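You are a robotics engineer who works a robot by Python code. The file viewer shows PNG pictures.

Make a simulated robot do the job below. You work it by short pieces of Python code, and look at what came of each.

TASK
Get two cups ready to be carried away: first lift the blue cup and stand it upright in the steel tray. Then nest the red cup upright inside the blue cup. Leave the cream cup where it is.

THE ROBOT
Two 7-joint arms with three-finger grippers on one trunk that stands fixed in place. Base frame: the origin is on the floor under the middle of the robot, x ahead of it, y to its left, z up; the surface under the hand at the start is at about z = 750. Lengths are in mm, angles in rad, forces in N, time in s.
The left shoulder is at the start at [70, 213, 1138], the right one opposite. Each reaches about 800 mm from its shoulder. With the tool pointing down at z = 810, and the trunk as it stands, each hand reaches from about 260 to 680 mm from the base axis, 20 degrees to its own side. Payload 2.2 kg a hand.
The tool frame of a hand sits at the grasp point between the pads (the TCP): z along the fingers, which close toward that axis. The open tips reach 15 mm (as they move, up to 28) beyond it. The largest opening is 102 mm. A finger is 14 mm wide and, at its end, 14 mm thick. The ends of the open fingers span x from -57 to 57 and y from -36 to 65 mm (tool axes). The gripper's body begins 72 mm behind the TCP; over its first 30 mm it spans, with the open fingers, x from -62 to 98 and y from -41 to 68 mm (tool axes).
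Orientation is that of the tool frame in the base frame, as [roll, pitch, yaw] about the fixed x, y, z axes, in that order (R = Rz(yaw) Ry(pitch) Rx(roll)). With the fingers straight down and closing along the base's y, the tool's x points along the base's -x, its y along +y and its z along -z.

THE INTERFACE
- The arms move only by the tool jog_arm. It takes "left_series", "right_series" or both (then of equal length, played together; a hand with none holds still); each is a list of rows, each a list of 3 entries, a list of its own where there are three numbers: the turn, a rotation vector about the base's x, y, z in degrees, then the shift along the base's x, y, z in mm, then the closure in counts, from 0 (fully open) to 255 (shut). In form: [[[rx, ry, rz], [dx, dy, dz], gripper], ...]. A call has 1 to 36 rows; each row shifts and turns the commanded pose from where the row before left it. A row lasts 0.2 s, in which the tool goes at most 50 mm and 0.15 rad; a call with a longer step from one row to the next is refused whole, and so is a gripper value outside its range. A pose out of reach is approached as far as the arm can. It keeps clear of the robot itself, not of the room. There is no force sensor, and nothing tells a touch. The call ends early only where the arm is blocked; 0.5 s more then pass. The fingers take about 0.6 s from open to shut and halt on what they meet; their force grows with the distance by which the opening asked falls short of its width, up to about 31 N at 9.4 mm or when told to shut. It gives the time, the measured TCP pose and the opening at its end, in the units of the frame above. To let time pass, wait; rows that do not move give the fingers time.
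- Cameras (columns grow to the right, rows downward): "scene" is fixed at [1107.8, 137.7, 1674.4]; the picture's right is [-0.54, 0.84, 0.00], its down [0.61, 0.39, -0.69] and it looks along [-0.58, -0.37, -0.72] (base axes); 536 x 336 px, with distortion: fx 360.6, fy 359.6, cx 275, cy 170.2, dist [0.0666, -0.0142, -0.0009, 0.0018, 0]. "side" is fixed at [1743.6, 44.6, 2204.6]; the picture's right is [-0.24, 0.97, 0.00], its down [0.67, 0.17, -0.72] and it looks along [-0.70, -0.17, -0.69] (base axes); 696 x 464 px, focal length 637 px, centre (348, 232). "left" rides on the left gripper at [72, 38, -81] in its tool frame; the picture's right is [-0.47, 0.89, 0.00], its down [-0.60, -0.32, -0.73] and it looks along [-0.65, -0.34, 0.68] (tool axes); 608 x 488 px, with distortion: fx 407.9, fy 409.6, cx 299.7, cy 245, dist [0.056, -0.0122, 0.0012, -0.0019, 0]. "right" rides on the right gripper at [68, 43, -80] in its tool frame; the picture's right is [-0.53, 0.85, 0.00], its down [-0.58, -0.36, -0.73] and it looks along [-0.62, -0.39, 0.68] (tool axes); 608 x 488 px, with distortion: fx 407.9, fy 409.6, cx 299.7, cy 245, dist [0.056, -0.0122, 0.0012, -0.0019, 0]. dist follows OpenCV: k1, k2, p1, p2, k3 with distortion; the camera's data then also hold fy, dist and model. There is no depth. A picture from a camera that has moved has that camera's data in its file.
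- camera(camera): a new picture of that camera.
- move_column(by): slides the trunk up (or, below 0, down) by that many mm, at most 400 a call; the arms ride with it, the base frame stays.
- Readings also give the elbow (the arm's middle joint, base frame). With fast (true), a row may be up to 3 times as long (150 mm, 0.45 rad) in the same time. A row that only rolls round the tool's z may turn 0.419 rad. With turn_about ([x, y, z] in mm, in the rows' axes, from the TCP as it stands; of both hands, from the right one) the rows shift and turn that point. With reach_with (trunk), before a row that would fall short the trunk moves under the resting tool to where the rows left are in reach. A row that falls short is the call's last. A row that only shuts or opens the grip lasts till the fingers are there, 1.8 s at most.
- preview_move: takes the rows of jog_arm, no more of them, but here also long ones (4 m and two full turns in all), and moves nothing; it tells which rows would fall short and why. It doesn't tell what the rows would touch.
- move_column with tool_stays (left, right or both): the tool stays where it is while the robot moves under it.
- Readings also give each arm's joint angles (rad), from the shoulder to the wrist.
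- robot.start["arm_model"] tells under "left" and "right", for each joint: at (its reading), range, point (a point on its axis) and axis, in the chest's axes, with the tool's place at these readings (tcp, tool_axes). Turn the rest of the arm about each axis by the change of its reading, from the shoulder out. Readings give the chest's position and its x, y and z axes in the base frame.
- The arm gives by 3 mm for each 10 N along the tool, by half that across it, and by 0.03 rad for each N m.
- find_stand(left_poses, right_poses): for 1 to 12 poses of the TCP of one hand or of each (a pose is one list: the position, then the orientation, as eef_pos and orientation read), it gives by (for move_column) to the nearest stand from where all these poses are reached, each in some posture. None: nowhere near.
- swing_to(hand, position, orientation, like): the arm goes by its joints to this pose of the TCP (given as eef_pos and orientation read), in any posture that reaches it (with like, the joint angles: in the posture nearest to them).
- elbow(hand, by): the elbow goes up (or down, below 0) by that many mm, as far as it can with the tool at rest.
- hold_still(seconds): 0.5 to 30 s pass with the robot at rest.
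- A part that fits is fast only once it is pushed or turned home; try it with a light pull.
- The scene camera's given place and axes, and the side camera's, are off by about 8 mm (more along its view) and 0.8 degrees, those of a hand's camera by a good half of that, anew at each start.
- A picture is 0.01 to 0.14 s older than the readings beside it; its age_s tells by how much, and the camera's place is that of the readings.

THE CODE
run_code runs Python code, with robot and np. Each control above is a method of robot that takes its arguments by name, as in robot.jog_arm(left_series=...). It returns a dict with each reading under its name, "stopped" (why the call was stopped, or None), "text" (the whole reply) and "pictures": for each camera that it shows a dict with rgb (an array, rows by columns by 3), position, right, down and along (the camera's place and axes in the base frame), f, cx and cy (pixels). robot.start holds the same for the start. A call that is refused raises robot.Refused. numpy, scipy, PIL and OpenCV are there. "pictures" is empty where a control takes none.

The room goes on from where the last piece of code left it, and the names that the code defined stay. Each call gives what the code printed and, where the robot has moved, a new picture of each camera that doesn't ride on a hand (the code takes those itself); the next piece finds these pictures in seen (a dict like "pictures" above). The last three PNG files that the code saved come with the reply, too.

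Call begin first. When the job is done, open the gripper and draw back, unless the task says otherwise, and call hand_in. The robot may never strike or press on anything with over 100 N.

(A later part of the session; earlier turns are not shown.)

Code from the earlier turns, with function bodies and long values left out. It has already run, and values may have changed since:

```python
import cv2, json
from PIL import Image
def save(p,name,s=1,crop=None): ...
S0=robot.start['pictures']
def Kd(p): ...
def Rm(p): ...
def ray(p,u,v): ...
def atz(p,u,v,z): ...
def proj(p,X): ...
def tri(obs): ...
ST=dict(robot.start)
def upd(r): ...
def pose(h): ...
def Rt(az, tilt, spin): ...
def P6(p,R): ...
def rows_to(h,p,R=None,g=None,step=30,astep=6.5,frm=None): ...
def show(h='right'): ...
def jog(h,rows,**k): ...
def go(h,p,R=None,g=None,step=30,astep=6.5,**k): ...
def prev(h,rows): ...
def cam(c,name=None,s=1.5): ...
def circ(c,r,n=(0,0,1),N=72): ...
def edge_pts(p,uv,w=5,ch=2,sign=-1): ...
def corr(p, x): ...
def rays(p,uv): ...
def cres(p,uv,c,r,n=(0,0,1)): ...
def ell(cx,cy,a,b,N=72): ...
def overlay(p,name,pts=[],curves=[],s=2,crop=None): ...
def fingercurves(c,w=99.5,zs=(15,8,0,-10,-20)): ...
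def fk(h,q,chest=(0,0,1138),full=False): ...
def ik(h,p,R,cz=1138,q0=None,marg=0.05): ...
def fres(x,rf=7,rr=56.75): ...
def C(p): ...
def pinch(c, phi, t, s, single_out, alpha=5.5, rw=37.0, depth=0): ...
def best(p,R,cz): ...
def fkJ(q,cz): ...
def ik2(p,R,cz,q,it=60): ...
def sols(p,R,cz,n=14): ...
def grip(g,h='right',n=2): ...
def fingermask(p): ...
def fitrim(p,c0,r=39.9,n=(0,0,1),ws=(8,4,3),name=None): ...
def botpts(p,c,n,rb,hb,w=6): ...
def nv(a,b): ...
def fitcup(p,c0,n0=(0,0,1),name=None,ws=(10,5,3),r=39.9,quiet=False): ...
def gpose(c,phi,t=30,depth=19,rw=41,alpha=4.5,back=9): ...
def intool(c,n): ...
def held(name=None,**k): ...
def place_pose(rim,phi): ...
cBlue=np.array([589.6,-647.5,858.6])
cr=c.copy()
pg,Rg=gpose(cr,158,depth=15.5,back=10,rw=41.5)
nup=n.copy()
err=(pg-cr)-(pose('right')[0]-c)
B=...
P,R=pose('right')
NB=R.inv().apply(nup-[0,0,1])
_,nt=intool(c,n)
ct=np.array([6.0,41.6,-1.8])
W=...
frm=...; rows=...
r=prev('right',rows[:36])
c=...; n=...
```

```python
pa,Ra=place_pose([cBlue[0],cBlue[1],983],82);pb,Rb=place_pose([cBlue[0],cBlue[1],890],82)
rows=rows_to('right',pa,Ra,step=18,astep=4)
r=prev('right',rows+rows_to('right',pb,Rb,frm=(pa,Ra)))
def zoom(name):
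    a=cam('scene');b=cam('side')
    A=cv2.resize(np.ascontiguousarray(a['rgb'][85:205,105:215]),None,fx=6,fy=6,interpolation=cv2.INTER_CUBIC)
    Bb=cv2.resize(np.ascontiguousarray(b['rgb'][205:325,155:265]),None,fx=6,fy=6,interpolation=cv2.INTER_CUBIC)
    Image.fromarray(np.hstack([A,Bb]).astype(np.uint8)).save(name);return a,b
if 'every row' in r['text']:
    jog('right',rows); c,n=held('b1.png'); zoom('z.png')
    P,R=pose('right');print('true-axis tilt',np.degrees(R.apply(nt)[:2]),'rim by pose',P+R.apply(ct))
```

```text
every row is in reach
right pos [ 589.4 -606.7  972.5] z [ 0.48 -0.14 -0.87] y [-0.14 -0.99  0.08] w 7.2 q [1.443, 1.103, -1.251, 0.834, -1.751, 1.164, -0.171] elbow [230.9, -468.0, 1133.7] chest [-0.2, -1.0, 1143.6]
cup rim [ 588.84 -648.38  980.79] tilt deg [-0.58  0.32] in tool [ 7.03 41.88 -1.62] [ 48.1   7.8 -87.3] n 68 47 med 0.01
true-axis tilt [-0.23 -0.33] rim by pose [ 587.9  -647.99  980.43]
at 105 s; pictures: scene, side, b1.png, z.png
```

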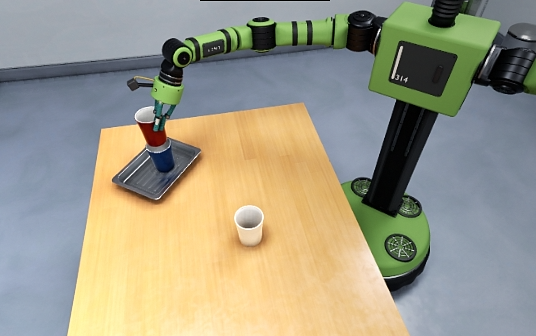

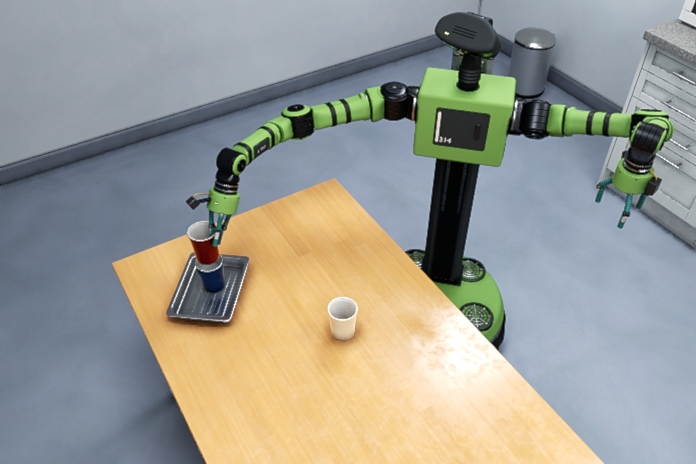

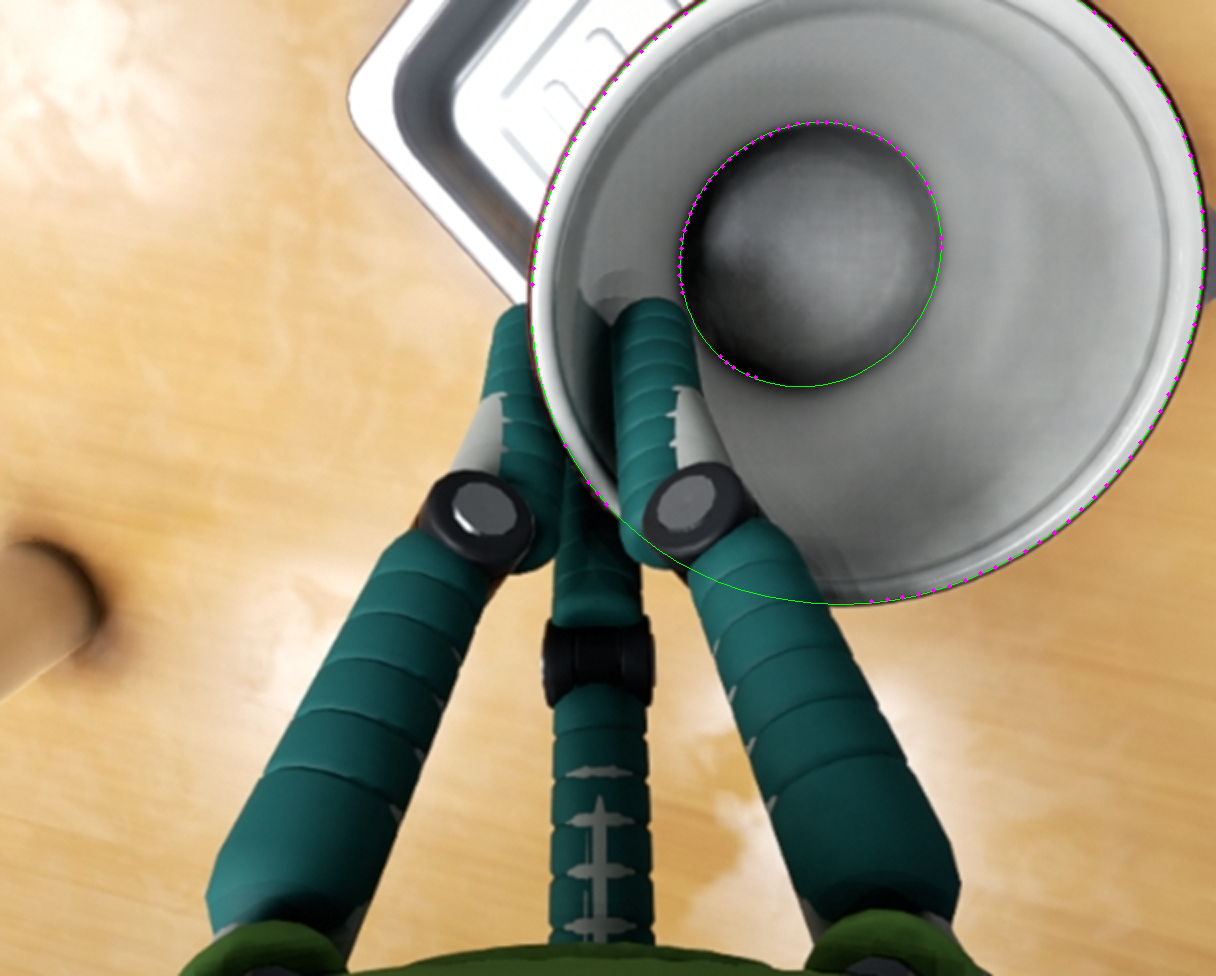

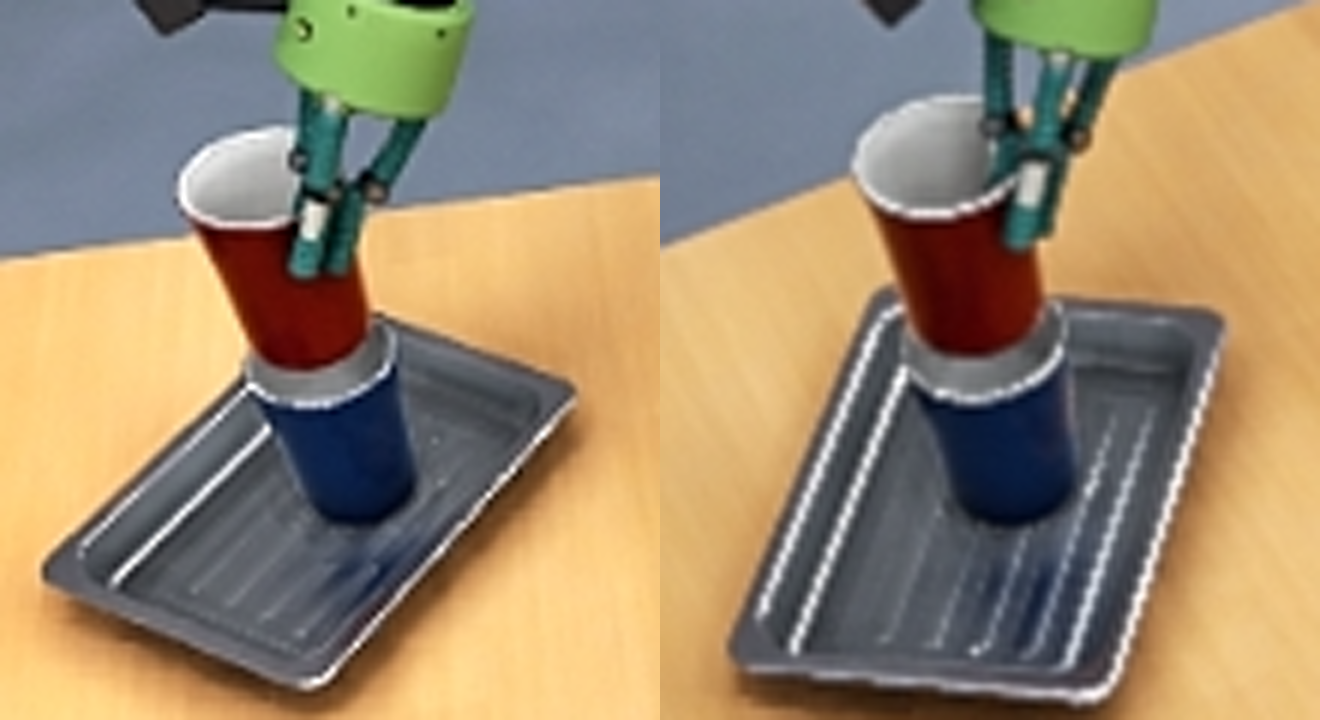

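```python
def est():
    P,R=pose('right');B=cam('right');c,n=fitcup(B,P+R.apply(ct),R.apply(nt+NB),quiet=True)
    Pf=fkJ(ST['right_joint angles'],ST['chest position'][2])[0]+np.r_[ST['chest position'][:2],0]
    return (c+(P+R.apply(ct))+(Pf+R.apply(ct)))/3,n,R,B
jog('right',[[[0,0,0],[1.0,0.5,0],255]]+[[[0,0,0],[0,0,0],255]])
zc=est()[0][2];print(zc)
def descend(dz,N,stop=2.5):
    global zc
    off=np.zeros(2)
    for k in range(N):
        r=upd(robot.jog_arm(right_series=[[[0,0,0],[float(off[0]),float(off[1]),-dz/2],255],[[0,0,0],[0,0,-dz/2],255],[[0,0,0],[0,0,0],255]]));zc-=dz
        c,n,R,B=est();lag=c[2]-zc;e=cBlue[:2]-c[:2];off=np.clip(0.5*e,-1,1)
        print('rim',c,'above blue',round(c[2]-cBlue[2],1),'lag',round(lag,1),'tilt',np.degrees(n[:2]),'in tool',R.inv().apply(n)*100,ST['right_grip_width'])
        if lag>stop or r['stopped']: print('held up',r['stopped']);break
    return B
B=descend(6,10);save(B,'b1.png',2);zoom('z.png')
```

```text
right pos [ 591.2 -605.1  974. ] z [ 0.48 -0.14 -0.87] y [-0.14 -0.99  0.08] w 7.2 q [1.436, 1.101, -1.257, 0.833, -1.745, 1.152, -0.168] elbow [231.0, -470.3, 1134.8] chest [0.2, 0.5, 1149.3]
982.1598322739127
rim [ 589.65 -646.42  975.84] above blue 117.2 lag -0.3 tilt [-0.74  0.37] in tool [ 47.99   7.78 -87.38] 7.2
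rim [ 589.61 -647.23  969.44] above blue 110.8 lag -0.7 tilt [-0.74  0.34] in tool [ 47.82   7.82 -87.48] 7.2
rim [ 589.9  -647.54  963.13] above blue 104.5 lag -1.0 tilt [-0.68  0.18] in tool [ 48.11   8.08 -87.3 ] 7.2
rim [ 590.11 -647.78  957.86] above blue 99.3 lag -0.3 tilt [-0.8   0.34] in tool [ 47.9    7.83 -87.43] 7.2
rim [ 589.4  -647.76  951.62] above blue 93.0 lag -0.5 tilt [-0.69  0.19] in tool [ 47.91   8.07 -87.4 ] 7.2
rim [ 589.04 -647.74  945.38] above blue 86.8 lag -0.8 tilt [-0.78  0.43] in tool [ 47.92   7.67 -87.44] 7.2
rim [ 589.86 -647.69  938.81] above blue 80.2 lag -1.4 tilt [-0.75  0.34] in tool [ 47.8    7.83 -87.49] 7.2
rim [ 589.47 -647.09  933.33] above blue 74.7 lag -0.8 tilt [-0.74  0.38] in tool [ 47.82   7.76 -87.48] 7.2
rim [ 589.4  -646.79  927.19] above blue 68.6 lag -1.0 tilt [-0.76  0.22] in tool [ 47.81   8.04 -87.46] 7.2
rim [ 589.41 -647.35  921.74] above blue 63.1 lag -0.4 tilt [-0.61  0.3 ] in tool [ 47.84   7.88 -87.46] 7.2
at 115 s; pictures: scene, side, b1.png, z.png
```

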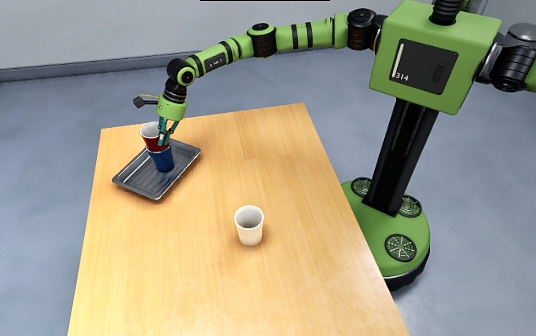

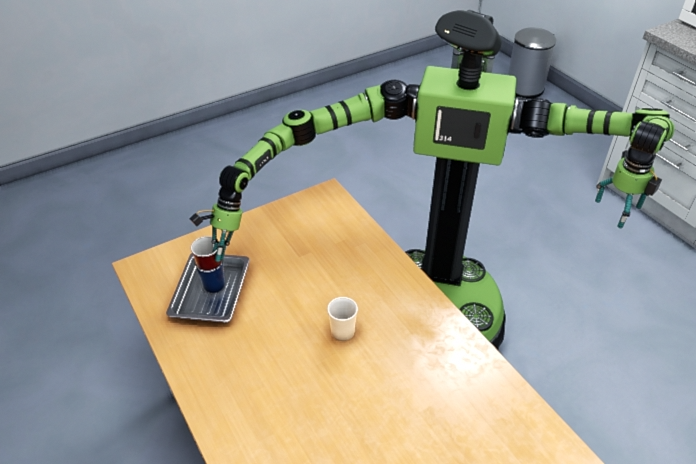

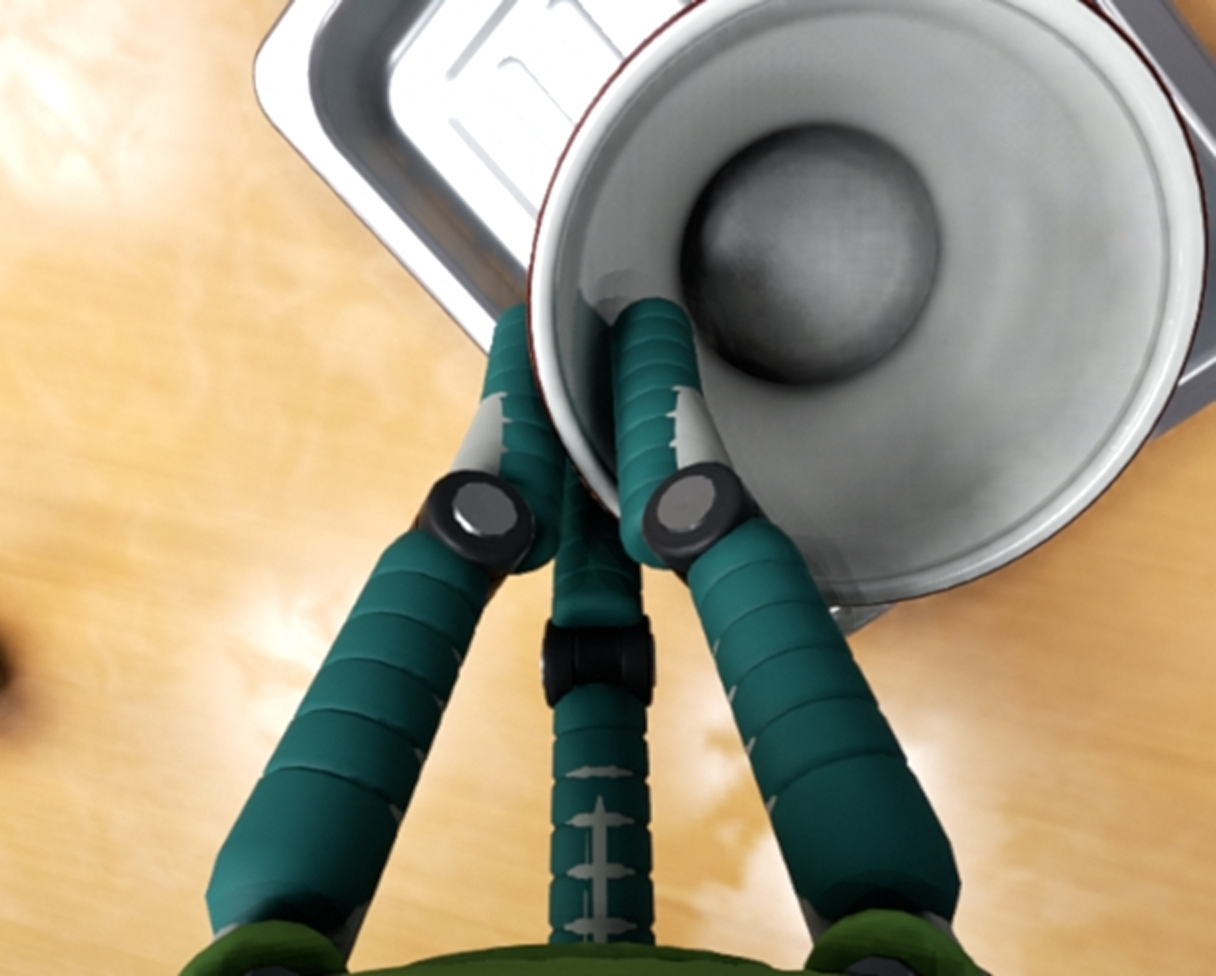

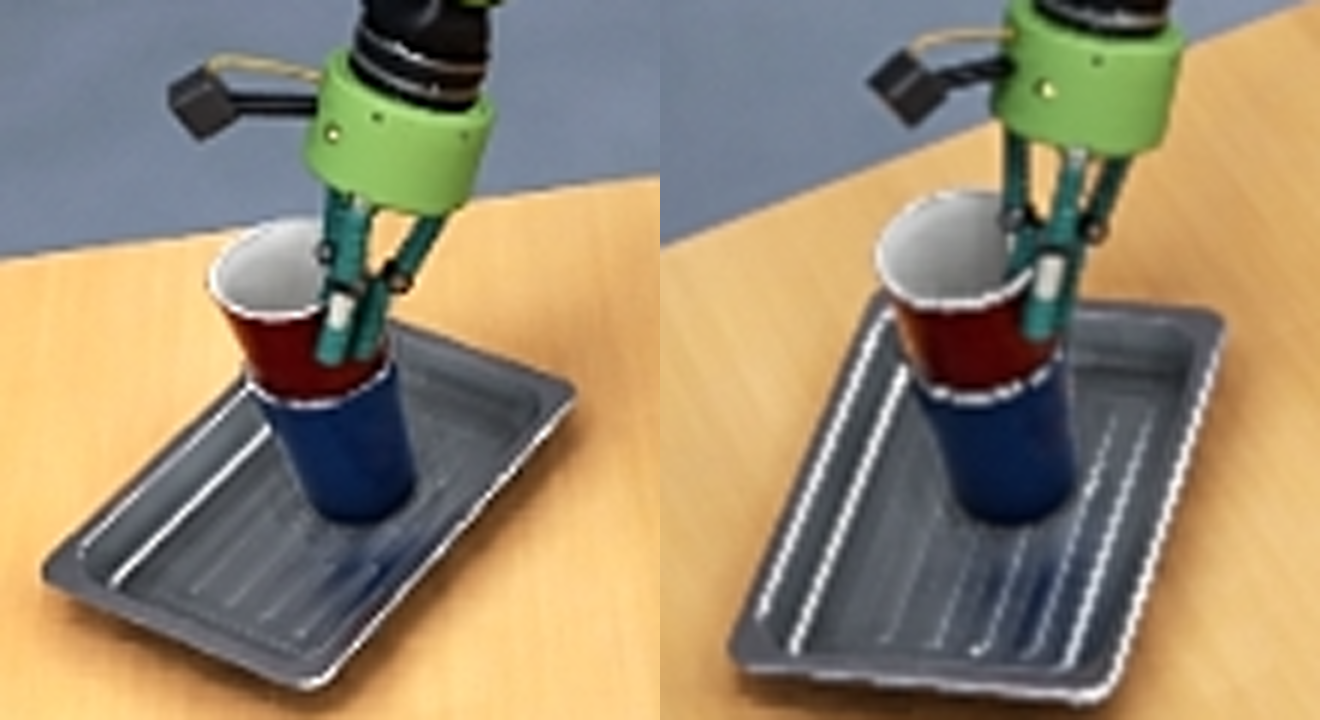

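```python
zc-=0.7
B=descend(2.5,12,stop=2.2);save(B,'b1.png',2);zoom('z.png')
```

```text
rim [ 589.19 -647.25  919.02] above blue 60.4 lag 0.1 tilt [-0.62  0.36] in tool [ 47.91   7.95 -87.41] 7.2
rim [ 589.33 -647.86  915.95] above blue 57.4 lag -0.5 tilt [-0.71  0.28] in tool [ 47.79   8.1  -87.47] 7.2
rim [ 590.19 -648.28  914.84] above blue 56.2 lag 0.9 tilt [-0.68  0.32] in tool [ 47.82   8.02 -87.46] 7.2
rim [ 589.01 -647.71  911.53] above blue 52.9 lag 0.1 tilt [-0.66  0.4 ] in tool [ 47.84   7.97 -87.45] 7.2
rim [ 590.   -647.54  910.91] above blue 52.3 lag 1.9 tilt [-0.59  0.48] in tool [ 47.76   7.91 -87.5 ] 7.2
rim [ 589.4  -647.6   910.26] above blue 51.7 lag 3.8 tilt [-0.73  0.74] in tool [ 47.77   7.83 -87.5 ] 7.2
held up None
at 119 s; pictures: scene, side, b1.png, z.png
```

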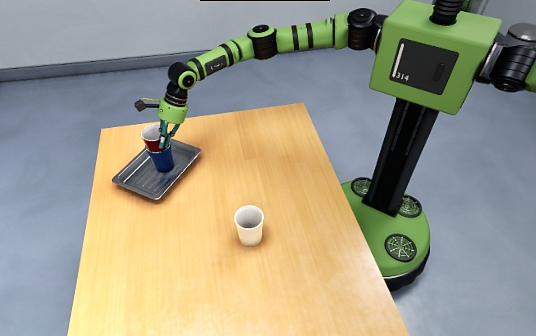

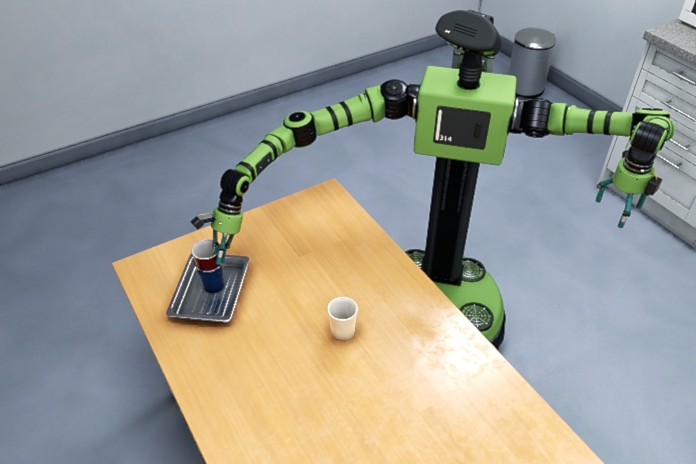

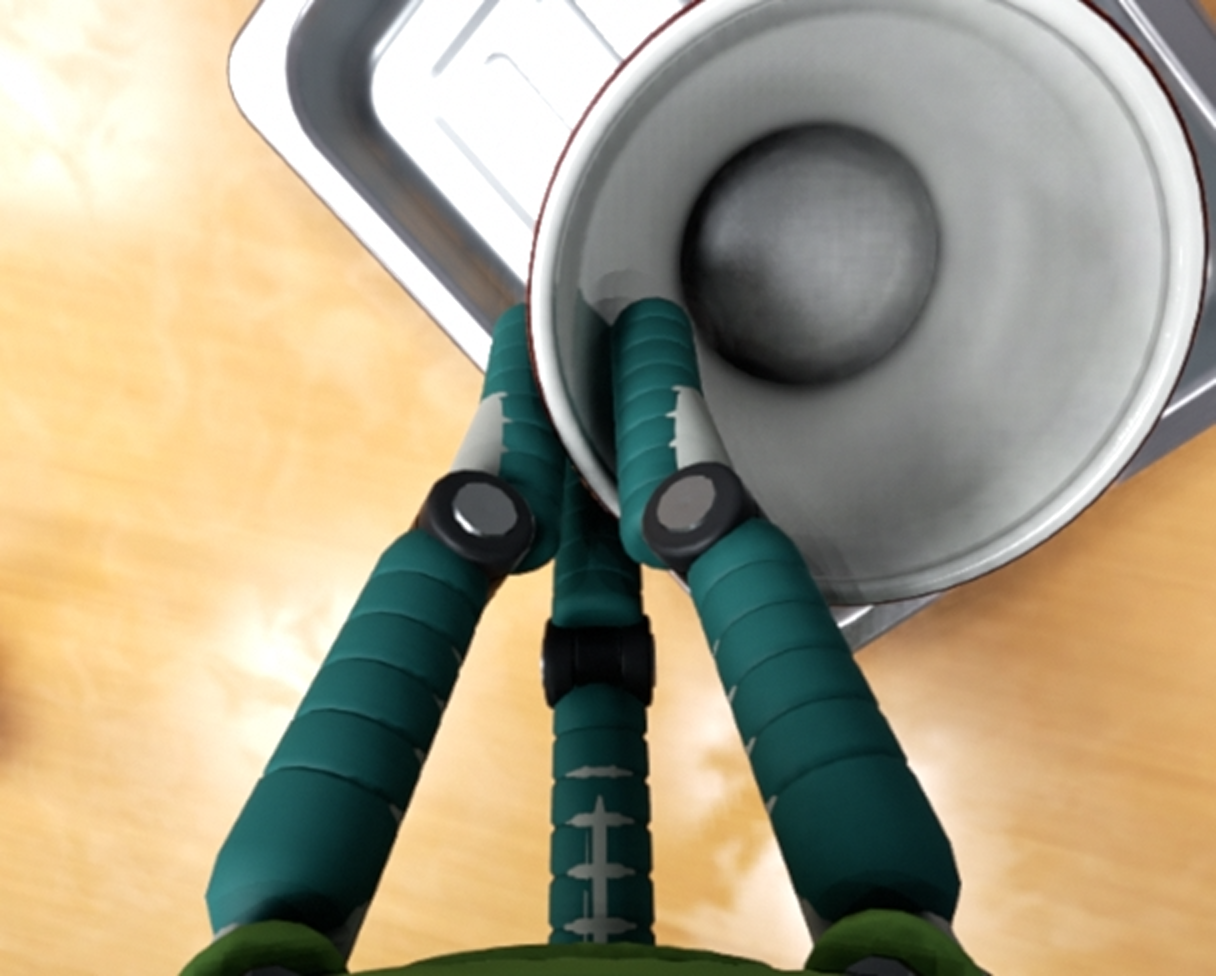

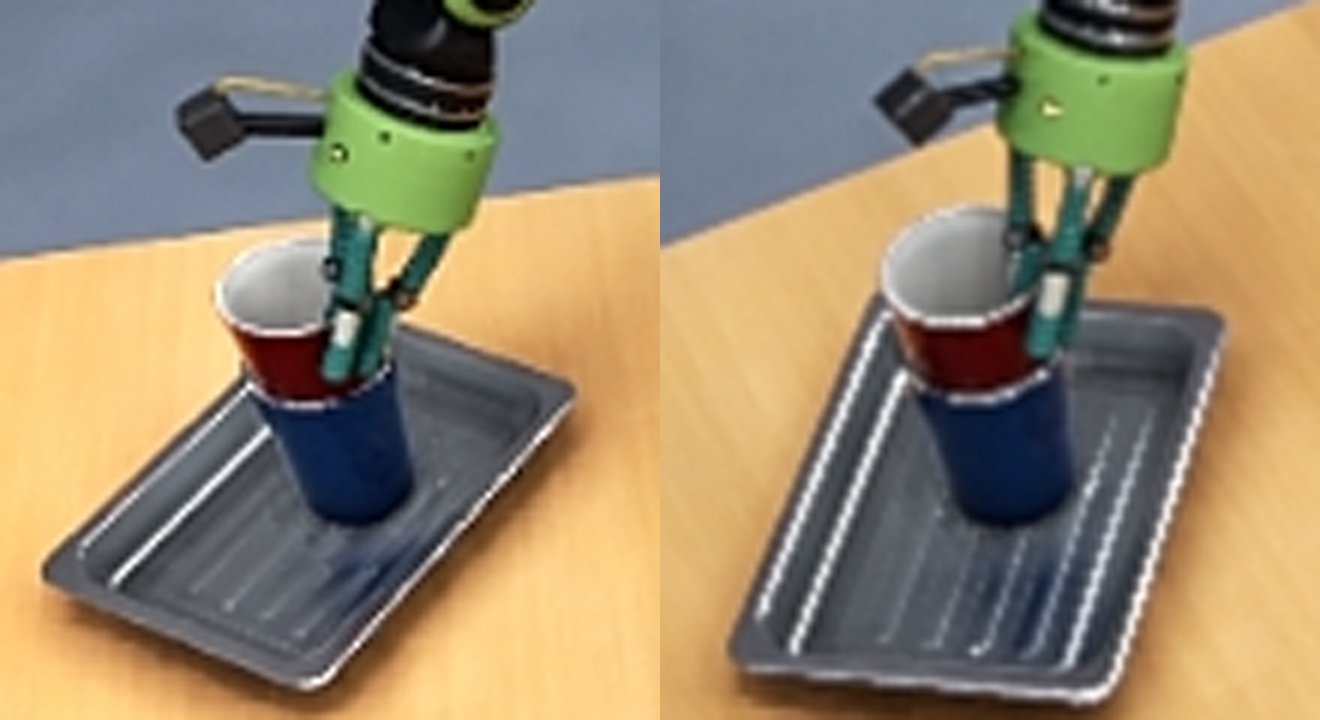

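```python
jog('right',[[[0,0,0],[0,0,3],255],[[0,0,0],[0,0,0],255]])
jog('right',[[[0,0,0],[0,0,0],g] for g in (235,220,205,190,175,160,160)])
upd(robot.hold_still(seconds=1.5))
B=cam('right');c,n=fitcup(B,[589.5,-647.5,910],(0,0,1),ws=(16,10,5,3))
P,R=pose('right')
go('right',P+[0,0,60],R,step=12)
B=cam('right');cR1,n=fitcup(B,c,(0,0,1),name='b1.png');zoom('z.png')
```

```text
right pos [ 591.  -606.3  902.7] z [ 0.47 -0.14 -0.87] y [-0.14 -0.99  0.09] w 7.2 q [1.278, 1.075, -1.26, 0.792, -1.702, 0.991, -0.185] elbow [232.2, -462.4, 1111.1] chest [-0.7, -0.1, 1149.9]
right pos [ 590.9 -606.1  902.6] z [ 0.47 -0.14 -0.87] y [-0.14 -0.99  0.09] w 36.4 q [1.278, 1.075, -1.258, 0.789, -1.698, 0.993, -0.187] elbow [232.9, -464.2, 1110.2] chest [-0.7, 0.1, 1149.9]
cup rim [ 589.82 -645.92  910.11] tilt deg [-0.45  0.5 ] in tool [ 5.96 40.08 -1.33] [ 48.1   7.8 -87.3] n 83 37 med 0.01
right pos [ 591.7 -605.7  963.1] z [ 0.47 -0.14 -0.87] y [-0.14 -0.99  0.09] w 36.4 q [1.412, 1.094, -1.227, 0.824, -1.761, 1.15, -0.175] elbow [230.7, -470.1, 1128.2] chest [0.4, -0.6, 1142.8]
cup rim [ 591.51 -647.51  910.46] tilt deg [-0.55  0.76] in tool [-22.52  36.75  51.6 ] [ 48.    7.4 -87.4] n 106 57 med 0.04
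at 125 s; pictures: scene, side, b1.png, z.png
```

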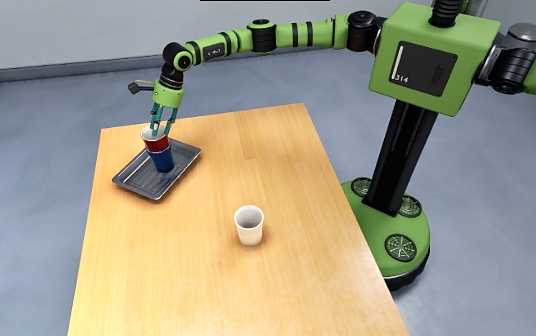

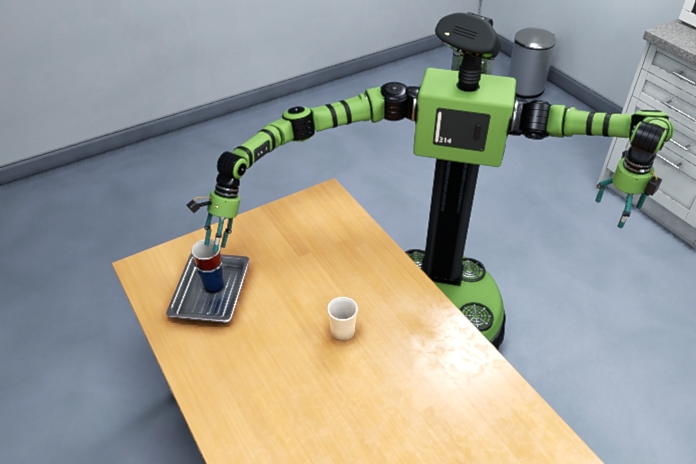

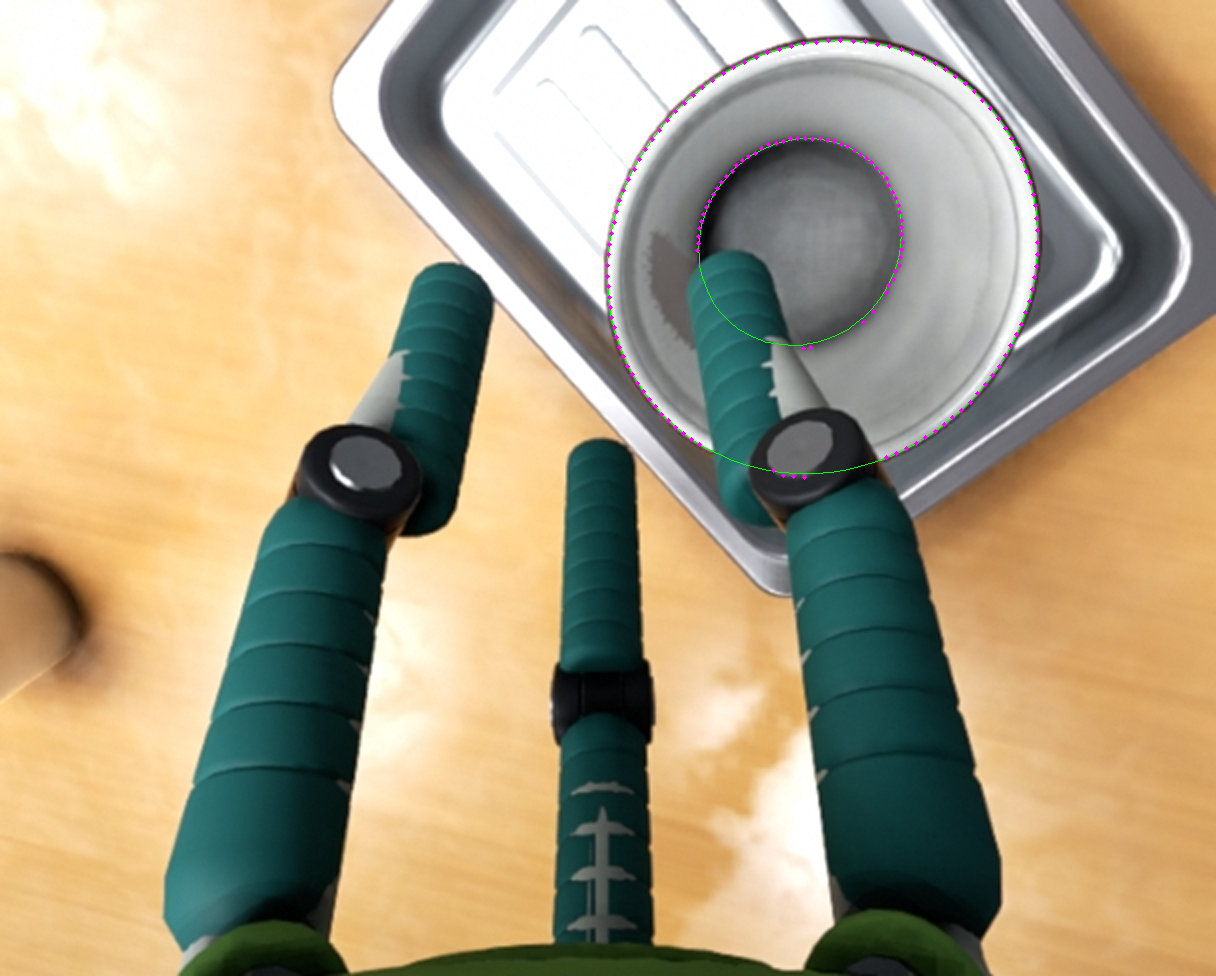

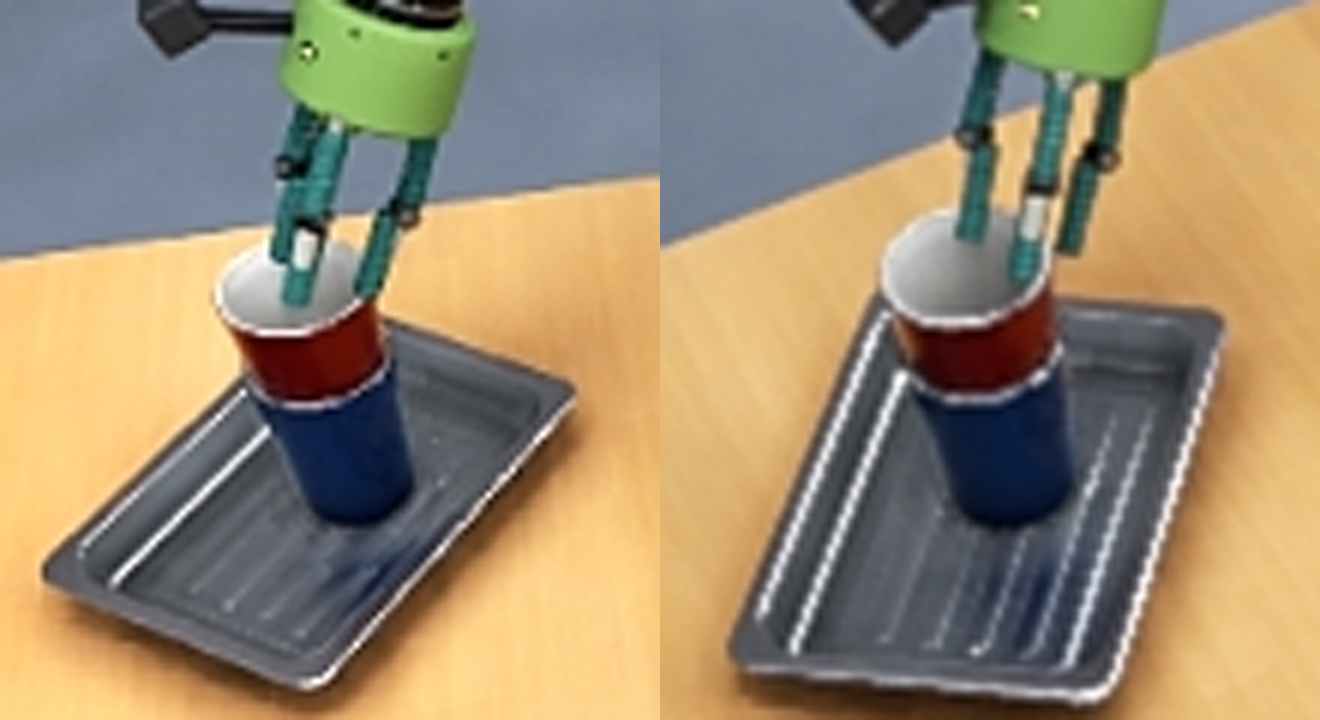

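```python
P,R=pose('right')
p1=np.array([520,-500,1000.]);p2=np.array([535,-505,915.])
R1=Rt(-35,15,-100);R2=Rt(-35,12,-35)
go('right',P+[0,0,35],R,step=20)
f0=pose('right')
Rm1=Rt(-35,20,200)
rows=rows_to('right',p1,Rm1,0,step=25)+rows_to('right',p1,R1,0,frm=(p1,Rm1))+rows_to('right',p1,R2,0,frm=(p1,R1))
print(len(rows))
r=prev('right',[[list(np.degrees((Rm1*f0[1].inv()).as_rotvec())),list(p1-f0[0]),0],[list(np.degrees((R1*Rm1.inv()).as_rotvec())),[0,0,0],0],[list(np.degrees((R2*R1.inv()).as_rotvec())),[0,0,0],0],[[0,0,0],list(p2-p1),0]])
```

```text
right pos [ 592.1 -606.2  996.4] z [ 0.47 -0.14 -0.87] y [-0.14 -0.99  0.09] w 36.4 q [1.494, 1.079, -1.22, 0.801, -1.791, 1.232, -0.187] elbow [236.1, -466.0, 1139.2] chest [0.4, -0.7, 1142.8]
27
every row is in reach
at 126 s; pictures: scene, side
```

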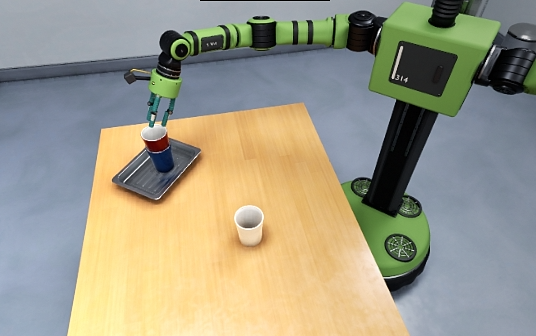

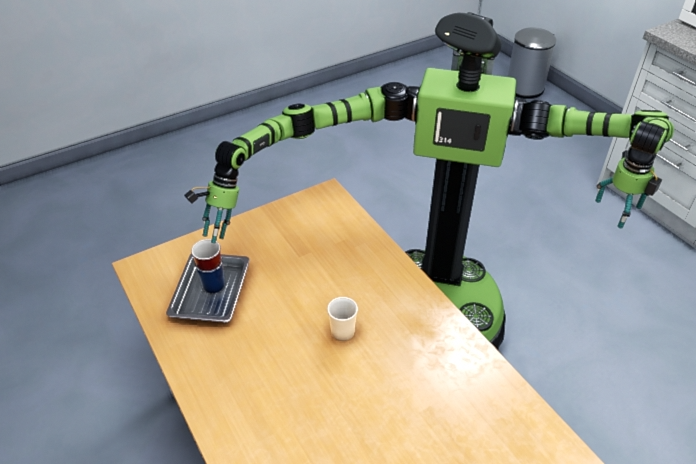

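```python
jog('right',rows)
go('right',p2,R2,0,step=20)
SV=cam('right','s1.png',2)
```

```text
right pos [ 518.4 -500.7 1001.8] z [ 0.17 -0.12 -0.98] y [ 0.57  0.82 -0.01] w 100.0 q [1.546, 1.187, -1.318, 1.333, -1.784, 1.637, -2.416] elbow [209.9, -480.3, 1151.7] chest [-0.4, -0.1, 1147.4]
right pos [ 534.6 -504.2  914. ] z [ 0.17 -0.11 -0.98] y [0.57 0.82 0.  ] w 100.0 q [1.398, 1.145, -1.36, 1.243, -1.785, 1.438, -2.435] elbow [219.3, -474.3, 1120.4] chest [-0.1, -0.8, 1137.1]
at 133 s; pictures: scene, side, s1.png
```

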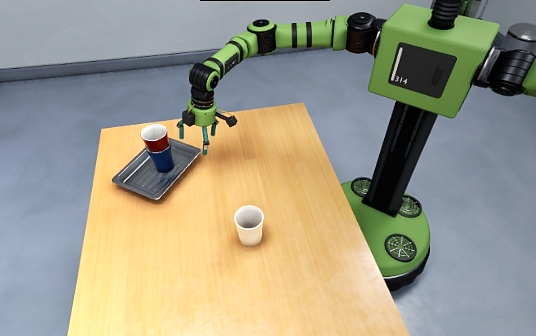

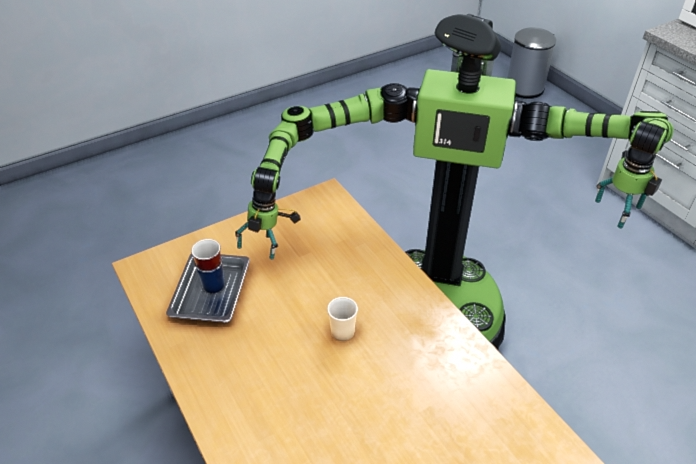

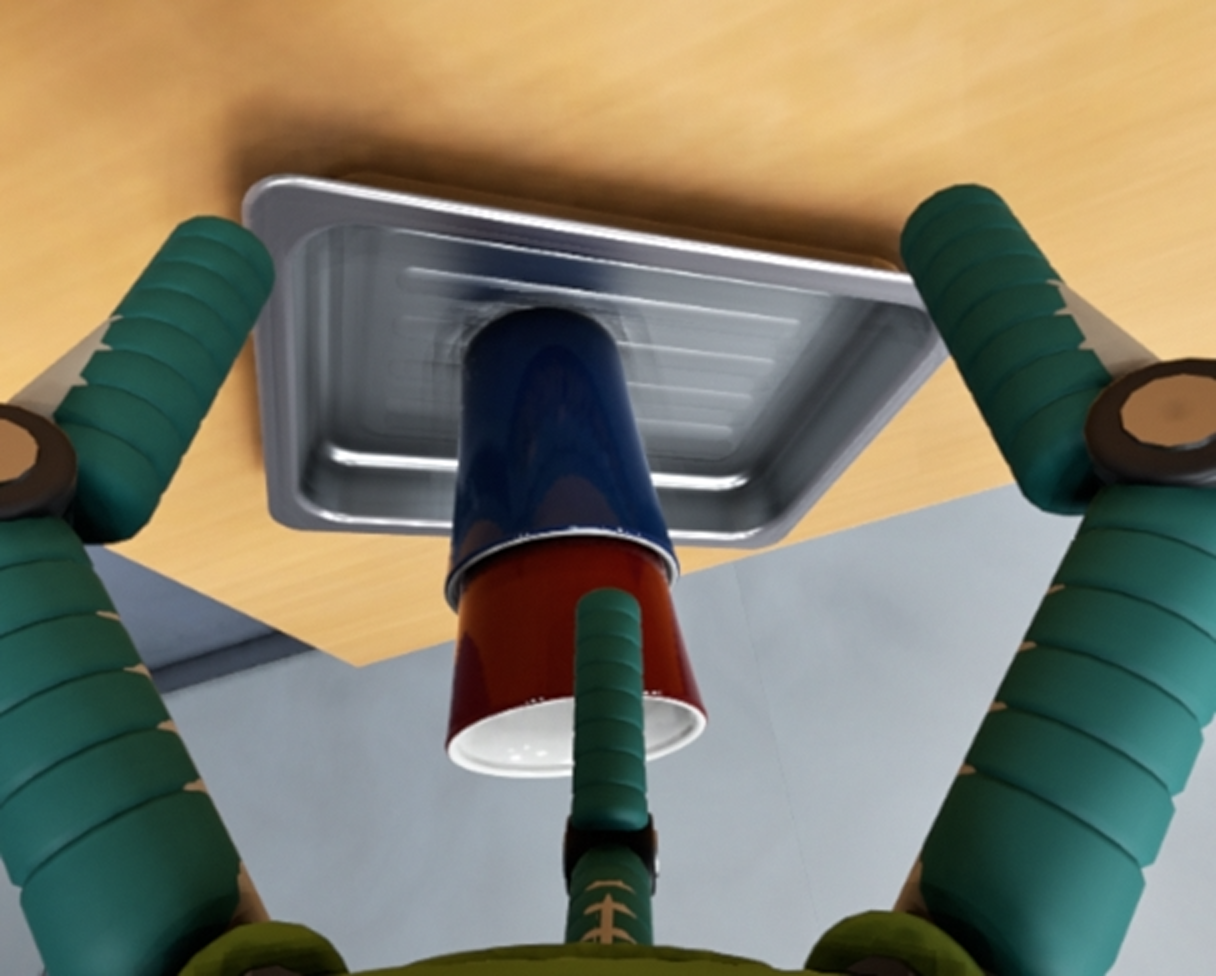

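```python
go('right',(430,-460,1060),Rt(-35,12,-60),0,step=25)
upd(robot.hold_still(seconds=2))
a,b=zoom('z.png')
A=np.hstack([S0['side']['rgb'][170:380,140:480],b['rgb'][170:380,140:480]])
save(A,'cmp.png',2)
```

```text
right pos [ 429.6 -461.  1060.2] z [ 0.17 -0.12 -0.98] y [0.86 0.5  0.09] w 100.0 q [1.607, 1.389, -1.176, 1.761, -1.663, 1.876, -1.766] elbow [150.8, -508.4, 1152.8] chest [-0.1, -0.8, 1137.1]
at 137 s; pictures: scene, side, z.png, cmp.png
```

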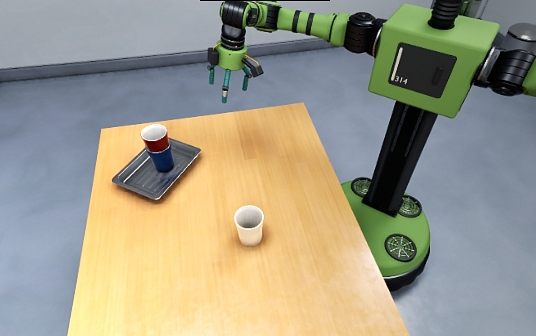

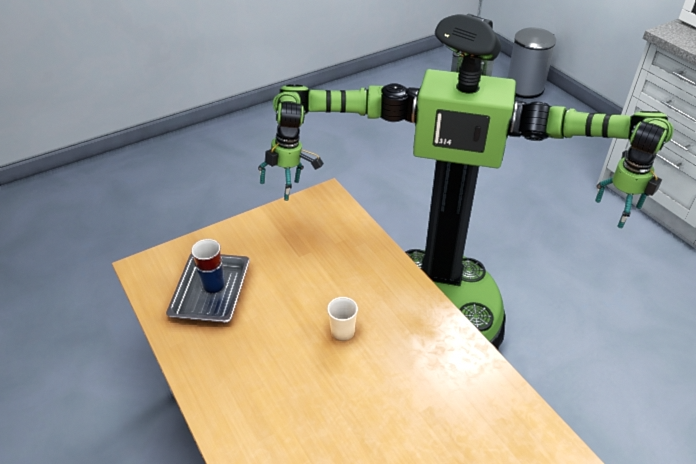

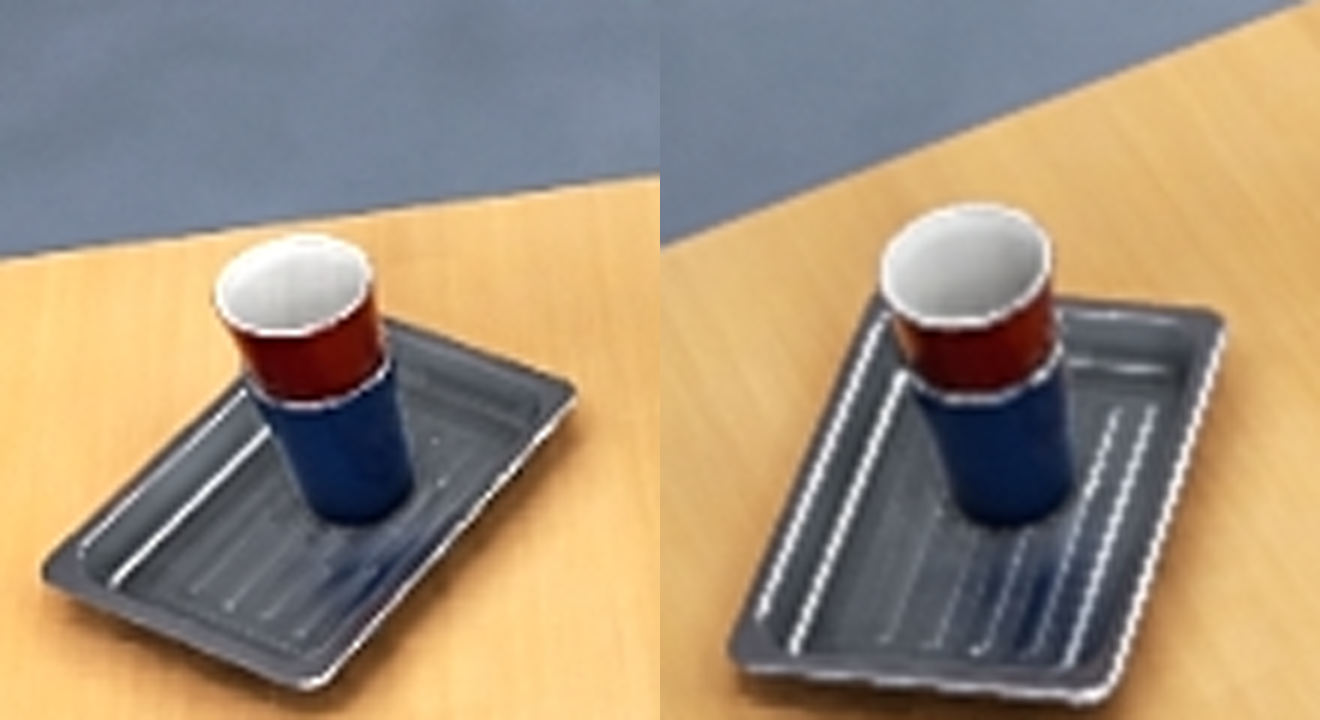

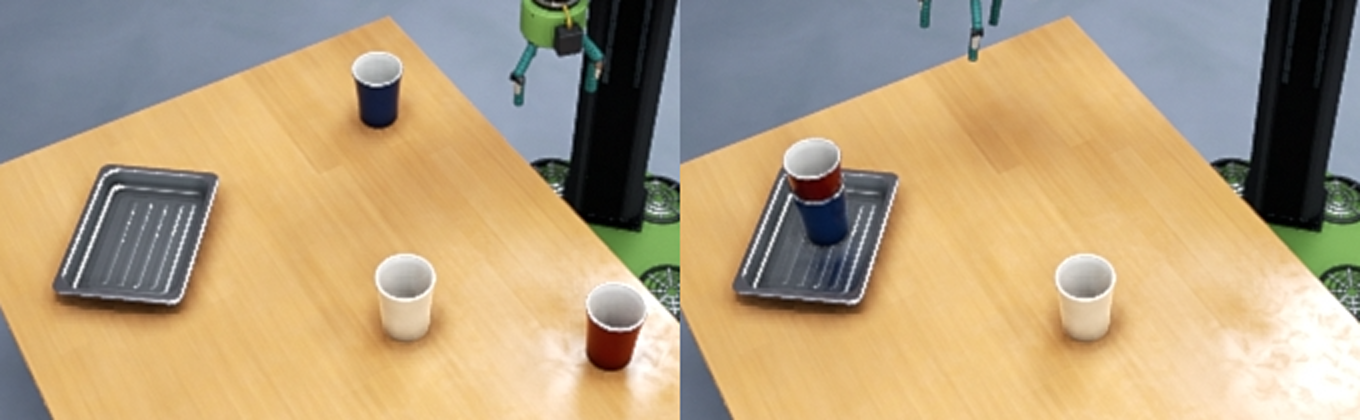

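Request:
hand_in()

```text
Handed in.
```

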